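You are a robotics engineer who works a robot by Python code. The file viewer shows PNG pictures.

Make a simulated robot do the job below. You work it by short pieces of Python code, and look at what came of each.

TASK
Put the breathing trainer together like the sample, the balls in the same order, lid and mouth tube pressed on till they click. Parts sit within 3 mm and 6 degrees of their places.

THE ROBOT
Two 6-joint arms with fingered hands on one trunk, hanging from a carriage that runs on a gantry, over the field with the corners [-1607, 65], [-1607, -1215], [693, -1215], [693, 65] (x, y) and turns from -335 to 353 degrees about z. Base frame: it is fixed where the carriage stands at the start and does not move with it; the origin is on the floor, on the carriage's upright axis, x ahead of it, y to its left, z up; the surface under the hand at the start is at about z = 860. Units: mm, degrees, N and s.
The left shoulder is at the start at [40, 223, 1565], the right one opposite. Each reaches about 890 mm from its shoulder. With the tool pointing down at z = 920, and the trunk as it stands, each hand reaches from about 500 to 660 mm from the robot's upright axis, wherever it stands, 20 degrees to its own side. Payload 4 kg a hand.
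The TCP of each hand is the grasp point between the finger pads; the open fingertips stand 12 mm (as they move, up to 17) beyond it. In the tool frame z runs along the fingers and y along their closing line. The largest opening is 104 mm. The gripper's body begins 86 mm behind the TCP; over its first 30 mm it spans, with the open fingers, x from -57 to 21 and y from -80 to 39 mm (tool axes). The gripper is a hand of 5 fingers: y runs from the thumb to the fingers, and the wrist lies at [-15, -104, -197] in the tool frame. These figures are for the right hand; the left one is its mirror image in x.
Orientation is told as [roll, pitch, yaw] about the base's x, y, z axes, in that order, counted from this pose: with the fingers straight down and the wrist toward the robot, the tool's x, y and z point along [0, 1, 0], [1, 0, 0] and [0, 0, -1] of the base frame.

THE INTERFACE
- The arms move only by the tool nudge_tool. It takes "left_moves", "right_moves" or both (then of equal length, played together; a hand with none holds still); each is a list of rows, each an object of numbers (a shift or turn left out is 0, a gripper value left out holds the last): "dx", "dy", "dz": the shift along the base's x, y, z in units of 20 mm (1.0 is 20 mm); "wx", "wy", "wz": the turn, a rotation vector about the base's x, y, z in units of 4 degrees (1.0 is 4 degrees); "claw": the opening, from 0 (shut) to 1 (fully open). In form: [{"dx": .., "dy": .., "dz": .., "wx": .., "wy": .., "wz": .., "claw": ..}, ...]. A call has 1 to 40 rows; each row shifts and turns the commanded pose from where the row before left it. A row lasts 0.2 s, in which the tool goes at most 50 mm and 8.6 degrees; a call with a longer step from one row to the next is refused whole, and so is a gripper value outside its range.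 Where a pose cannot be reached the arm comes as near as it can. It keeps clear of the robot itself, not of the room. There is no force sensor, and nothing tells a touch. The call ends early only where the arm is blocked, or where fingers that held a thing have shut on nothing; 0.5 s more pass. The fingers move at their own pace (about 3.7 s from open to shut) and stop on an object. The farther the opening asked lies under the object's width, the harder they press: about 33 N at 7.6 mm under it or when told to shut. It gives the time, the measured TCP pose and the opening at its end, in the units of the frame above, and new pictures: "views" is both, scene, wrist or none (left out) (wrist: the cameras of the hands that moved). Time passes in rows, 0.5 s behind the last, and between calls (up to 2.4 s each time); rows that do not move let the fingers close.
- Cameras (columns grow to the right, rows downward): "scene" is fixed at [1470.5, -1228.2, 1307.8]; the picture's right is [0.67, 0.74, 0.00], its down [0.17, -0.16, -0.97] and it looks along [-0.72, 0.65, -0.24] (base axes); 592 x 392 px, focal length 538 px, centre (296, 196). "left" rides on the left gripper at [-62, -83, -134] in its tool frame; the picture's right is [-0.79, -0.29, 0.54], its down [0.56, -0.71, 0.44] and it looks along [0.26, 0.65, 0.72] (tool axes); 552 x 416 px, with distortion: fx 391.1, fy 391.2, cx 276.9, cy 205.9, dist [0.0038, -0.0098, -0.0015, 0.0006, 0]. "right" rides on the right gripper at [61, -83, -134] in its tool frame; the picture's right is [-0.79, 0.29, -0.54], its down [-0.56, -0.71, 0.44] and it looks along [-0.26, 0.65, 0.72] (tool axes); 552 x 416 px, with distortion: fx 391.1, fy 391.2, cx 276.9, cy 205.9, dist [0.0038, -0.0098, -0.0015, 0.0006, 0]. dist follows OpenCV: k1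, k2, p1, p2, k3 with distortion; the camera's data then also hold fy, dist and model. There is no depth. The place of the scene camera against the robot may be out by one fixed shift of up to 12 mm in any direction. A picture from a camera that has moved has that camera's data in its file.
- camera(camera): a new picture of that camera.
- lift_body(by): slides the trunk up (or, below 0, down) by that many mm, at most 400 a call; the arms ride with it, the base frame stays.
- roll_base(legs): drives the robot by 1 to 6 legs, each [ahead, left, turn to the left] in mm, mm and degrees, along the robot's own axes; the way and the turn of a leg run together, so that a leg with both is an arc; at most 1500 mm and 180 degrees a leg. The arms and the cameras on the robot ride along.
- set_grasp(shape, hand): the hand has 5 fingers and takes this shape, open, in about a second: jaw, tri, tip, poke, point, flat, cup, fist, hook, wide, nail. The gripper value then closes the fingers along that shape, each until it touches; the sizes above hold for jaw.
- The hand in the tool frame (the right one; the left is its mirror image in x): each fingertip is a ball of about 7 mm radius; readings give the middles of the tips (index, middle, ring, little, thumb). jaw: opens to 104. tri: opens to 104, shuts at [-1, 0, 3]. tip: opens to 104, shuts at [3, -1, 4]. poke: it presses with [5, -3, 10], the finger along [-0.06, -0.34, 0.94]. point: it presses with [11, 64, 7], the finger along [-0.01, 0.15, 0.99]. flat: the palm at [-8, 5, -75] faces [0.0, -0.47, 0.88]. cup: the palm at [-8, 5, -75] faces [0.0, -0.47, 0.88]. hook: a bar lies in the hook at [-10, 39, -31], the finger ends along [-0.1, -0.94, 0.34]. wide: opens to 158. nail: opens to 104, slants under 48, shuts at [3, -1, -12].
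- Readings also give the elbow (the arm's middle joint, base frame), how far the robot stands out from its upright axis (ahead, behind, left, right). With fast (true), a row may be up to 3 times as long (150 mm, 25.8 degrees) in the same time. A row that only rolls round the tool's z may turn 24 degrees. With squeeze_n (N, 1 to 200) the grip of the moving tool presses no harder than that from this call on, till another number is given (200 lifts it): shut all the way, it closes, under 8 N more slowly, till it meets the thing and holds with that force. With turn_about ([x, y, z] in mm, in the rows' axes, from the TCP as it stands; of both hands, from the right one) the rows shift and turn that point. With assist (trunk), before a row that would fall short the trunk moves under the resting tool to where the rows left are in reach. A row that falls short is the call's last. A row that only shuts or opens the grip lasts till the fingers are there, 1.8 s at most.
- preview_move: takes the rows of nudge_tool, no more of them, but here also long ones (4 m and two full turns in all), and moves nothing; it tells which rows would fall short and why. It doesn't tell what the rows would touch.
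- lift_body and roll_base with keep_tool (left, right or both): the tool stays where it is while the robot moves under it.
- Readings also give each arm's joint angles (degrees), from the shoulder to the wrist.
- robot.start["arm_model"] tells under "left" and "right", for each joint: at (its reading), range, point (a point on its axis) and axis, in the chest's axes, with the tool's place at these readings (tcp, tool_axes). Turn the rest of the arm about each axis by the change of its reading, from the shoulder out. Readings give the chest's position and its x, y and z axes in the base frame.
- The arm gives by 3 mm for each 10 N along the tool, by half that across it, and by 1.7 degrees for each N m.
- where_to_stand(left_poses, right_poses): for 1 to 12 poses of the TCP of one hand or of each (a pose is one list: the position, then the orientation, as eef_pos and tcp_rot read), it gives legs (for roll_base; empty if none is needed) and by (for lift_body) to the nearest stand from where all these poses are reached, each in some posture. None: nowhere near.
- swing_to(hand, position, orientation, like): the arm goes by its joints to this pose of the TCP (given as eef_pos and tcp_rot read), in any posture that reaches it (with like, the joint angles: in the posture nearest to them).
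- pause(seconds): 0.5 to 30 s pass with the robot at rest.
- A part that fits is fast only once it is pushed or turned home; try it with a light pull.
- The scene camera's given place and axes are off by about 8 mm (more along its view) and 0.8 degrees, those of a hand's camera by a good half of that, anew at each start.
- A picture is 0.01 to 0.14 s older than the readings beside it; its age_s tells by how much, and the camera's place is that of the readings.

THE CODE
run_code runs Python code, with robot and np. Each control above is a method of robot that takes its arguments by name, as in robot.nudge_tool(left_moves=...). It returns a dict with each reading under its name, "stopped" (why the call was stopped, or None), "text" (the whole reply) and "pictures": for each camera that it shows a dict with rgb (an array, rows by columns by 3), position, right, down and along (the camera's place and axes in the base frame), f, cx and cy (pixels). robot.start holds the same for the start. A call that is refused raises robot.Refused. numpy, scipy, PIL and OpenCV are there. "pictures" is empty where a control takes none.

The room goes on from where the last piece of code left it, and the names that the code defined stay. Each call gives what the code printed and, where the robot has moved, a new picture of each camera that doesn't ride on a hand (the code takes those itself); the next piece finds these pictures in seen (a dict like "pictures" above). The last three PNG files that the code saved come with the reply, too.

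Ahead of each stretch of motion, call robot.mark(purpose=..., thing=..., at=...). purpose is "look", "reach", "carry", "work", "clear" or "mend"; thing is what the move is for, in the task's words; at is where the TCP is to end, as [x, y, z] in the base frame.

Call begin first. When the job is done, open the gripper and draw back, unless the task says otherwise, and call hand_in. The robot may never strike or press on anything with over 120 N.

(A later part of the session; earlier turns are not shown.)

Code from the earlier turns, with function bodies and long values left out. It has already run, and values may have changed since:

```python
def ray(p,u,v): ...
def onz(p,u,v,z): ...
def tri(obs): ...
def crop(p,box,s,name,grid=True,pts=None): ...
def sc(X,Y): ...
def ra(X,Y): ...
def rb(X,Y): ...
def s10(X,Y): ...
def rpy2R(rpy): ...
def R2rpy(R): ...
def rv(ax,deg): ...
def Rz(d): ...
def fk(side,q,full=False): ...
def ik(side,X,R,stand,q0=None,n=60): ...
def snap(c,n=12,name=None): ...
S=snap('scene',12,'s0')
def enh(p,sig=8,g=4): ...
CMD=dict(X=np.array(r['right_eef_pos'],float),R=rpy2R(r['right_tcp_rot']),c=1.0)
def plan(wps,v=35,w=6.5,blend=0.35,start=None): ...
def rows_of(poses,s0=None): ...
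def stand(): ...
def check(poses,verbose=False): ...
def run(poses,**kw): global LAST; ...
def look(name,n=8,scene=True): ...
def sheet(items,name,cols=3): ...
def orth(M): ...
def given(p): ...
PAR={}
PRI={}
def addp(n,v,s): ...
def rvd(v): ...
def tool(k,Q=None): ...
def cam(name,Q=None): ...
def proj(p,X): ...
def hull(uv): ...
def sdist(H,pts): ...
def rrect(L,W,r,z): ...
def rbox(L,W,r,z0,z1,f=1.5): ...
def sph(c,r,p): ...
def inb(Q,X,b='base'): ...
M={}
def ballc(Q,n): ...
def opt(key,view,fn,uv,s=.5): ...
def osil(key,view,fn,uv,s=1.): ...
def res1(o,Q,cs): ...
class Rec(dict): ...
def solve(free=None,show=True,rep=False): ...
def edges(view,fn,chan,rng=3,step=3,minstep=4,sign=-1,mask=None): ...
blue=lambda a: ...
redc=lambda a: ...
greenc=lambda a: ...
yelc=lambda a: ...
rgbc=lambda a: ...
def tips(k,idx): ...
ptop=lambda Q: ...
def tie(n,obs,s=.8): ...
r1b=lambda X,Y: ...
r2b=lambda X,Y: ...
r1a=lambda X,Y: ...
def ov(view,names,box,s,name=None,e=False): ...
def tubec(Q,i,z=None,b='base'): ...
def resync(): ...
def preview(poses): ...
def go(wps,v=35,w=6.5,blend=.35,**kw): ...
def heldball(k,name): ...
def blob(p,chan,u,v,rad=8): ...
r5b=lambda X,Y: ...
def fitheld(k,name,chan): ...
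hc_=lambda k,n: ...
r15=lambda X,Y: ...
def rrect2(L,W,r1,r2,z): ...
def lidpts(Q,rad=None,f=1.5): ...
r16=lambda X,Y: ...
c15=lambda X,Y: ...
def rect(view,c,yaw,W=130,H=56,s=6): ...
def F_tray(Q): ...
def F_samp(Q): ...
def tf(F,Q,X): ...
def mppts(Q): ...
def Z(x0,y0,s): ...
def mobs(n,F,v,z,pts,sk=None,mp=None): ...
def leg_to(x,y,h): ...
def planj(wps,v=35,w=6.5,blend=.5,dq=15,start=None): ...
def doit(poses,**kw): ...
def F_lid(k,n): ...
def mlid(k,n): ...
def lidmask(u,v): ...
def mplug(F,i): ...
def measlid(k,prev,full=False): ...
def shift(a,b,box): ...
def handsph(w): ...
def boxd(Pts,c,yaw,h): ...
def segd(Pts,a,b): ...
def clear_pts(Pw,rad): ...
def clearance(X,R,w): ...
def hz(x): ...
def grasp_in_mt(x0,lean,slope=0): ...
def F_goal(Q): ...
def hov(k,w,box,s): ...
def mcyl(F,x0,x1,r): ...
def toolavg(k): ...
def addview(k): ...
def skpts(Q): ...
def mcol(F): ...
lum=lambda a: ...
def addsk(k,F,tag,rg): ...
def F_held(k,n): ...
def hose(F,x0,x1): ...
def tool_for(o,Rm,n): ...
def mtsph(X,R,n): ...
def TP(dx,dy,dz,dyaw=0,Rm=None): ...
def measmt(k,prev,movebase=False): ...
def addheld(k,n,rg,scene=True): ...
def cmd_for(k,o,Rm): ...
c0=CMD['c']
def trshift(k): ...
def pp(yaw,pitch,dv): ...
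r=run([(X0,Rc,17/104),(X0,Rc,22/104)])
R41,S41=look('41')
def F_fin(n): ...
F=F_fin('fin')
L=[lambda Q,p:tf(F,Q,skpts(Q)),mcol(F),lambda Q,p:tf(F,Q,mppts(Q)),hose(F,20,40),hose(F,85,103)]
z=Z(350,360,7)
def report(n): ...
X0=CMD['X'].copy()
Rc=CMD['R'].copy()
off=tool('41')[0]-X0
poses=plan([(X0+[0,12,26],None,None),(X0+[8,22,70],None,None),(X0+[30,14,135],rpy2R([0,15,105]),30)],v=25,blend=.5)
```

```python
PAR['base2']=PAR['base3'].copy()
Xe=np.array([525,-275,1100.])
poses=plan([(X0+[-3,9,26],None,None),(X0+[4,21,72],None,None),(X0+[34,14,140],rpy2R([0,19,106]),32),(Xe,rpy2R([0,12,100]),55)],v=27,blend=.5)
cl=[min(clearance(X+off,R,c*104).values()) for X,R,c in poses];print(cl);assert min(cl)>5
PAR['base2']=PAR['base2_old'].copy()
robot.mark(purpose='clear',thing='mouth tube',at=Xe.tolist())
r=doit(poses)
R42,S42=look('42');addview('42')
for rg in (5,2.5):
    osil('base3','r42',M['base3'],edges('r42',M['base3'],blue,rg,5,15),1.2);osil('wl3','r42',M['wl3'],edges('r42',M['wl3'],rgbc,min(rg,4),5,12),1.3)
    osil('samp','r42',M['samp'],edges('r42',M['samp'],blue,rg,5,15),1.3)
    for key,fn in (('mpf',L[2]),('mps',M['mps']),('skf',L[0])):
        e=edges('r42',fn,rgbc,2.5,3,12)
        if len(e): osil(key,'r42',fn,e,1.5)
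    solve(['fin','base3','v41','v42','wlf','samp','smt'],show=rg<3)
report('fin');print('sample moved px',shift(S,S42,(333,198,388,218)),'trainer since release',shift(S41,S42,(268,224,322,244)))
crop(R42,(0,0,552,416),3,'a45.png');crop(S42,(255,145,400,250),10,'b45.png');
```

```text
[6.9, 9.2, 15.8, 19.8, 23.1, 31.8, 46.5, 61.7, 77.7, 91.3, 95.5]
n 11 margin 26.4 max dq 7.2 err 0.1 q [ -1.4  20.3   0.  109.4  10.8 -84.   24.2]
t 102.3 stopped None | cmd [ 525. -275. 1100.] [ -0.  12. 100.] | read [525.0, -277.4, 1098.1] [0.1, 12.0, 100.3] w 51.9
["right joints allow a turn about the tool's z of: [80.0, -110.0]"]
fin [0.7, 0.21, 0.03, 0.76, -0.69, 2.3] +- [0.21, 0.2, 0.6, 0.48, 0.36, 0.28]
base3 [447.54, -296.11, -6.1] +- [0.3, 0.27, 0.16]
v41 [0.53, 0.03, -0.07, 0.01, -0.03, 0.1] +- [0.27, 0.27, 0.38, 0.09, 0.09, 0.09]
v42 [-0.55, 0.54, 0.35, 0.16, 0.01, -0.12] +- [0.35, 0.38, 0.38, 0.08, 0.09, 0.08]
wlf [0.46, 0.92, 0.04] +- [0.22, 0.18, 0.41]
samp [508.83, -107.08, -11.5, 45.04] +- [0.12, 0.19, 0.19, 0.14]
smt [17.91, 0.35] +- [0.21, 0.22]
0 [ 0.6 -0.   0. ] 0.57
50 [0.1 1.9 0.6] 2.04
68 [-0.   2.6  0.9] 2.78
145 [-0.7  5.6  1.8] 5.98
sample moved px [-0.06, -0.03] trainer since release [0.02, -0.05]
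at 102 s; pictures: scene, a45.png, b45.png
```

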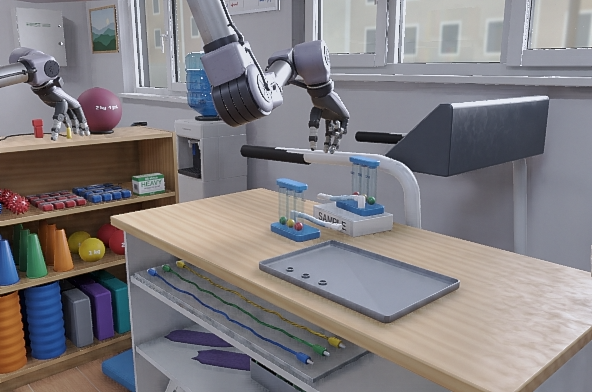

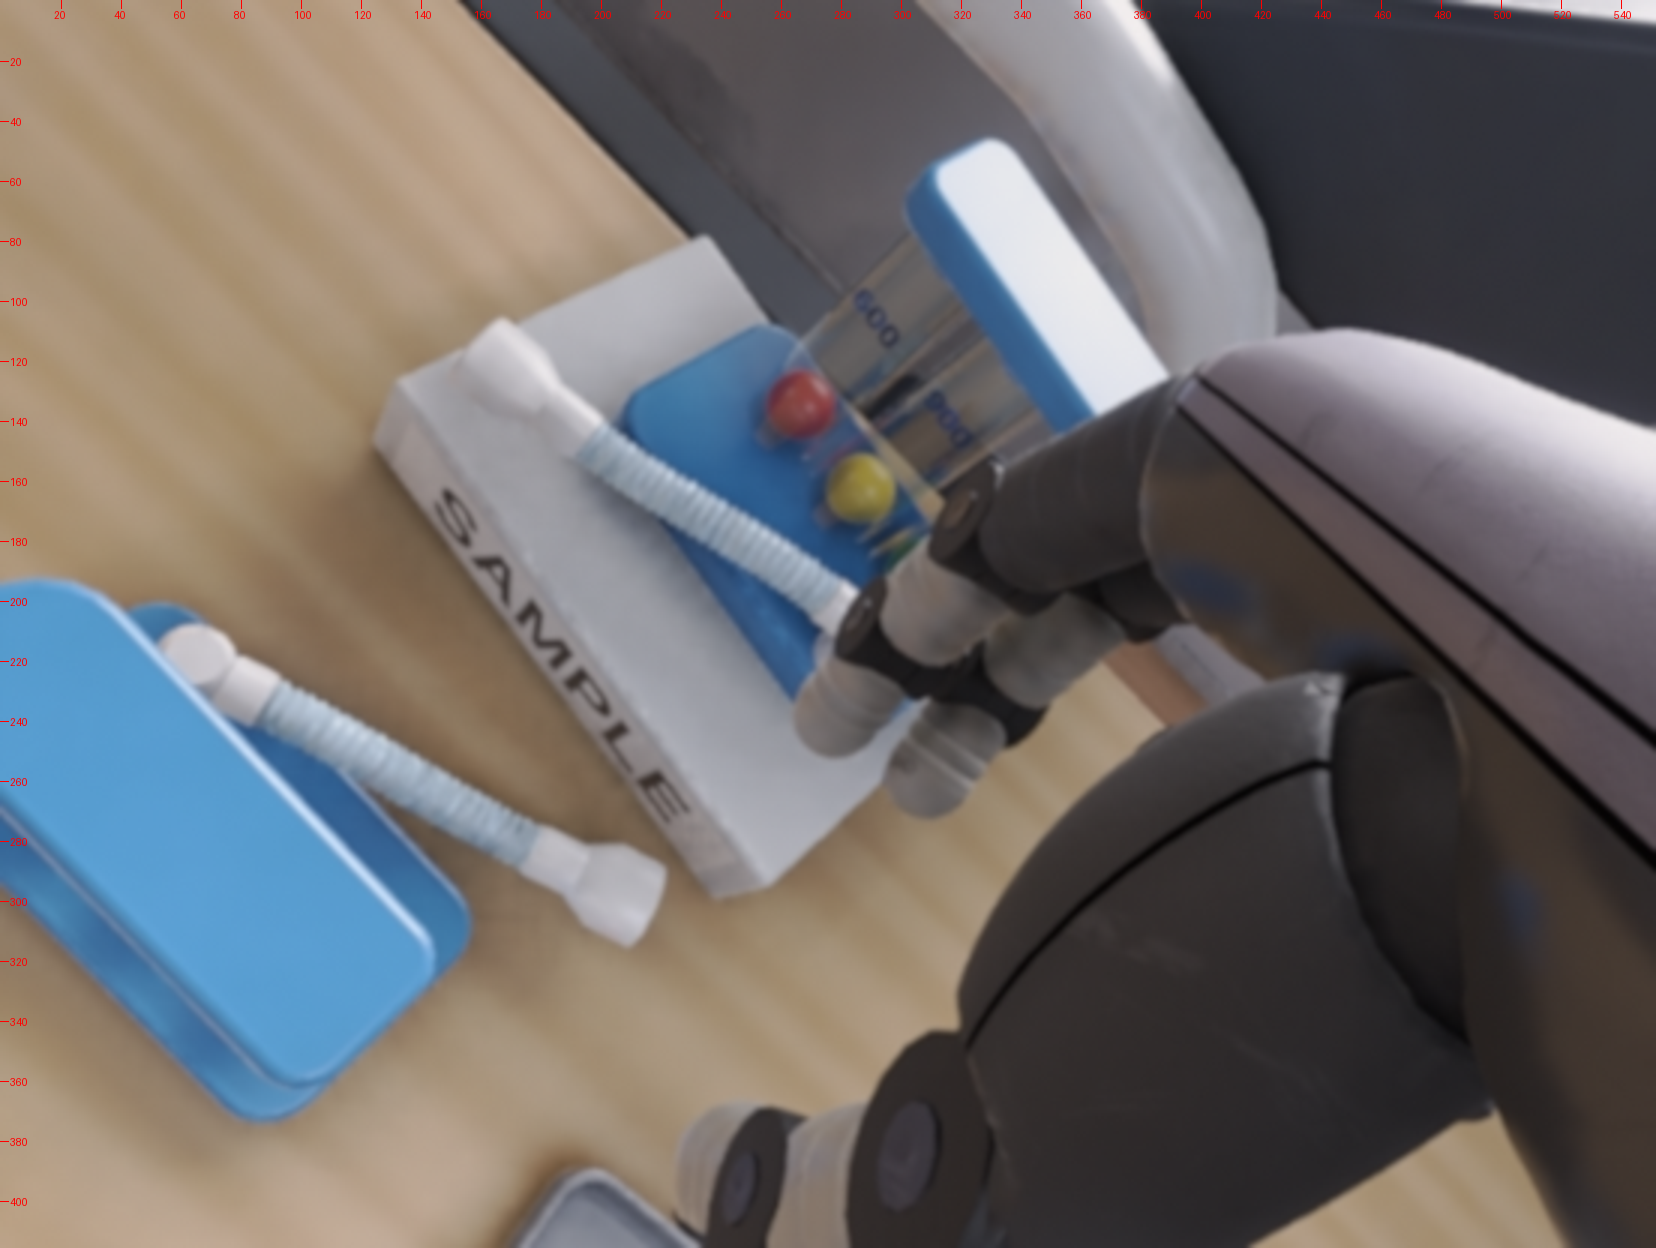

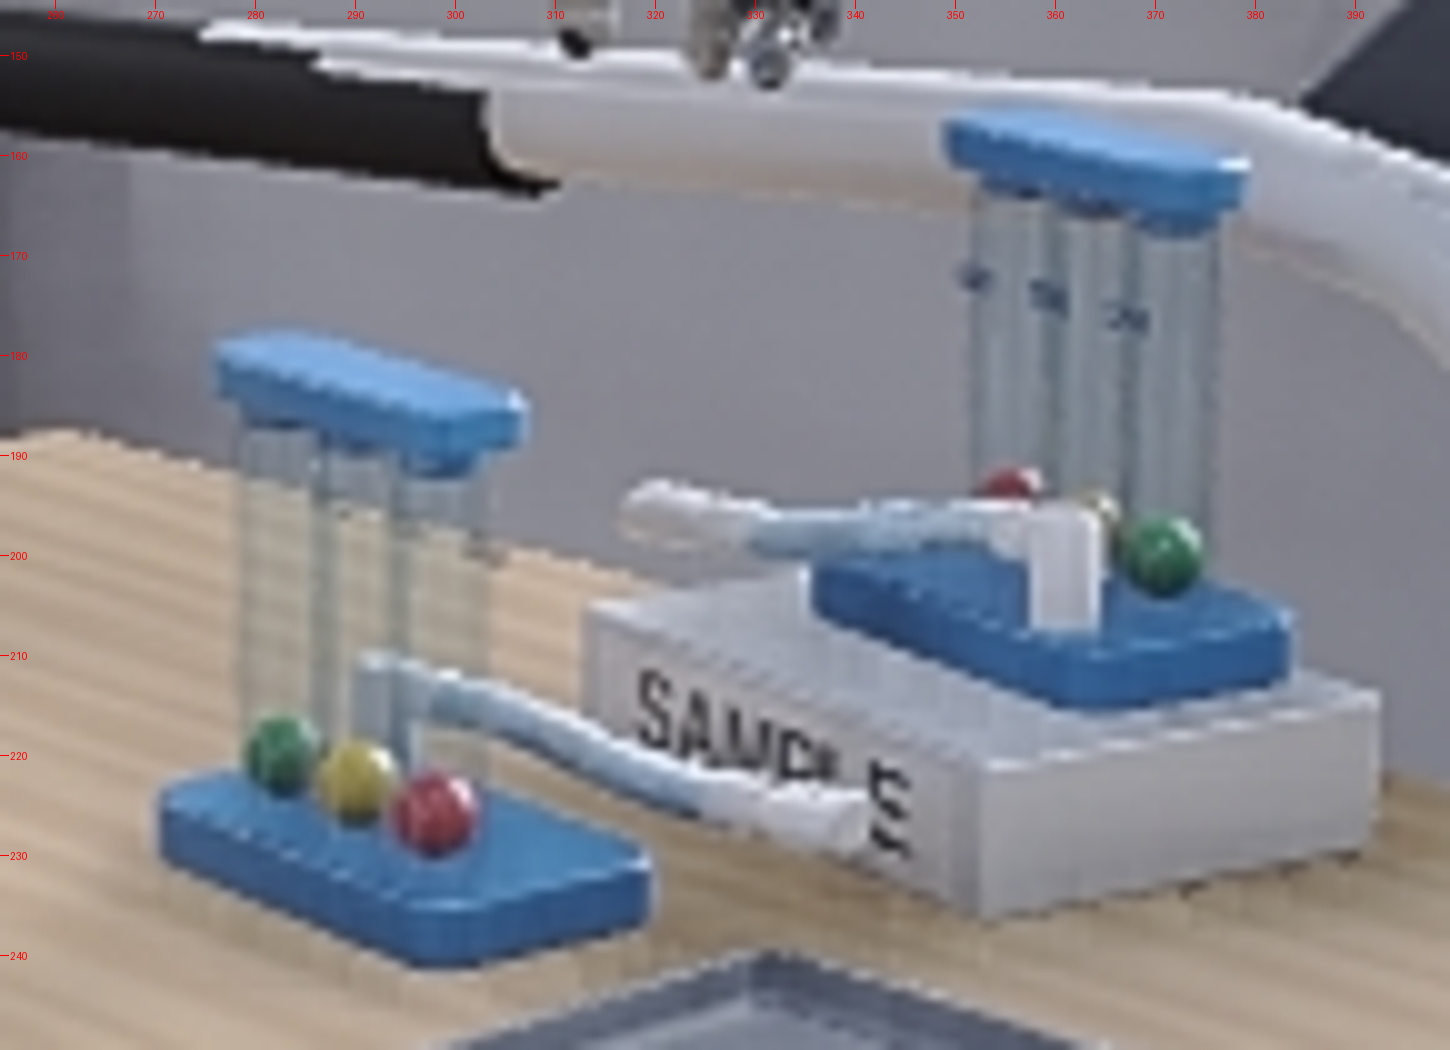

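Request:
hand_in()

```text
Handed in.
```

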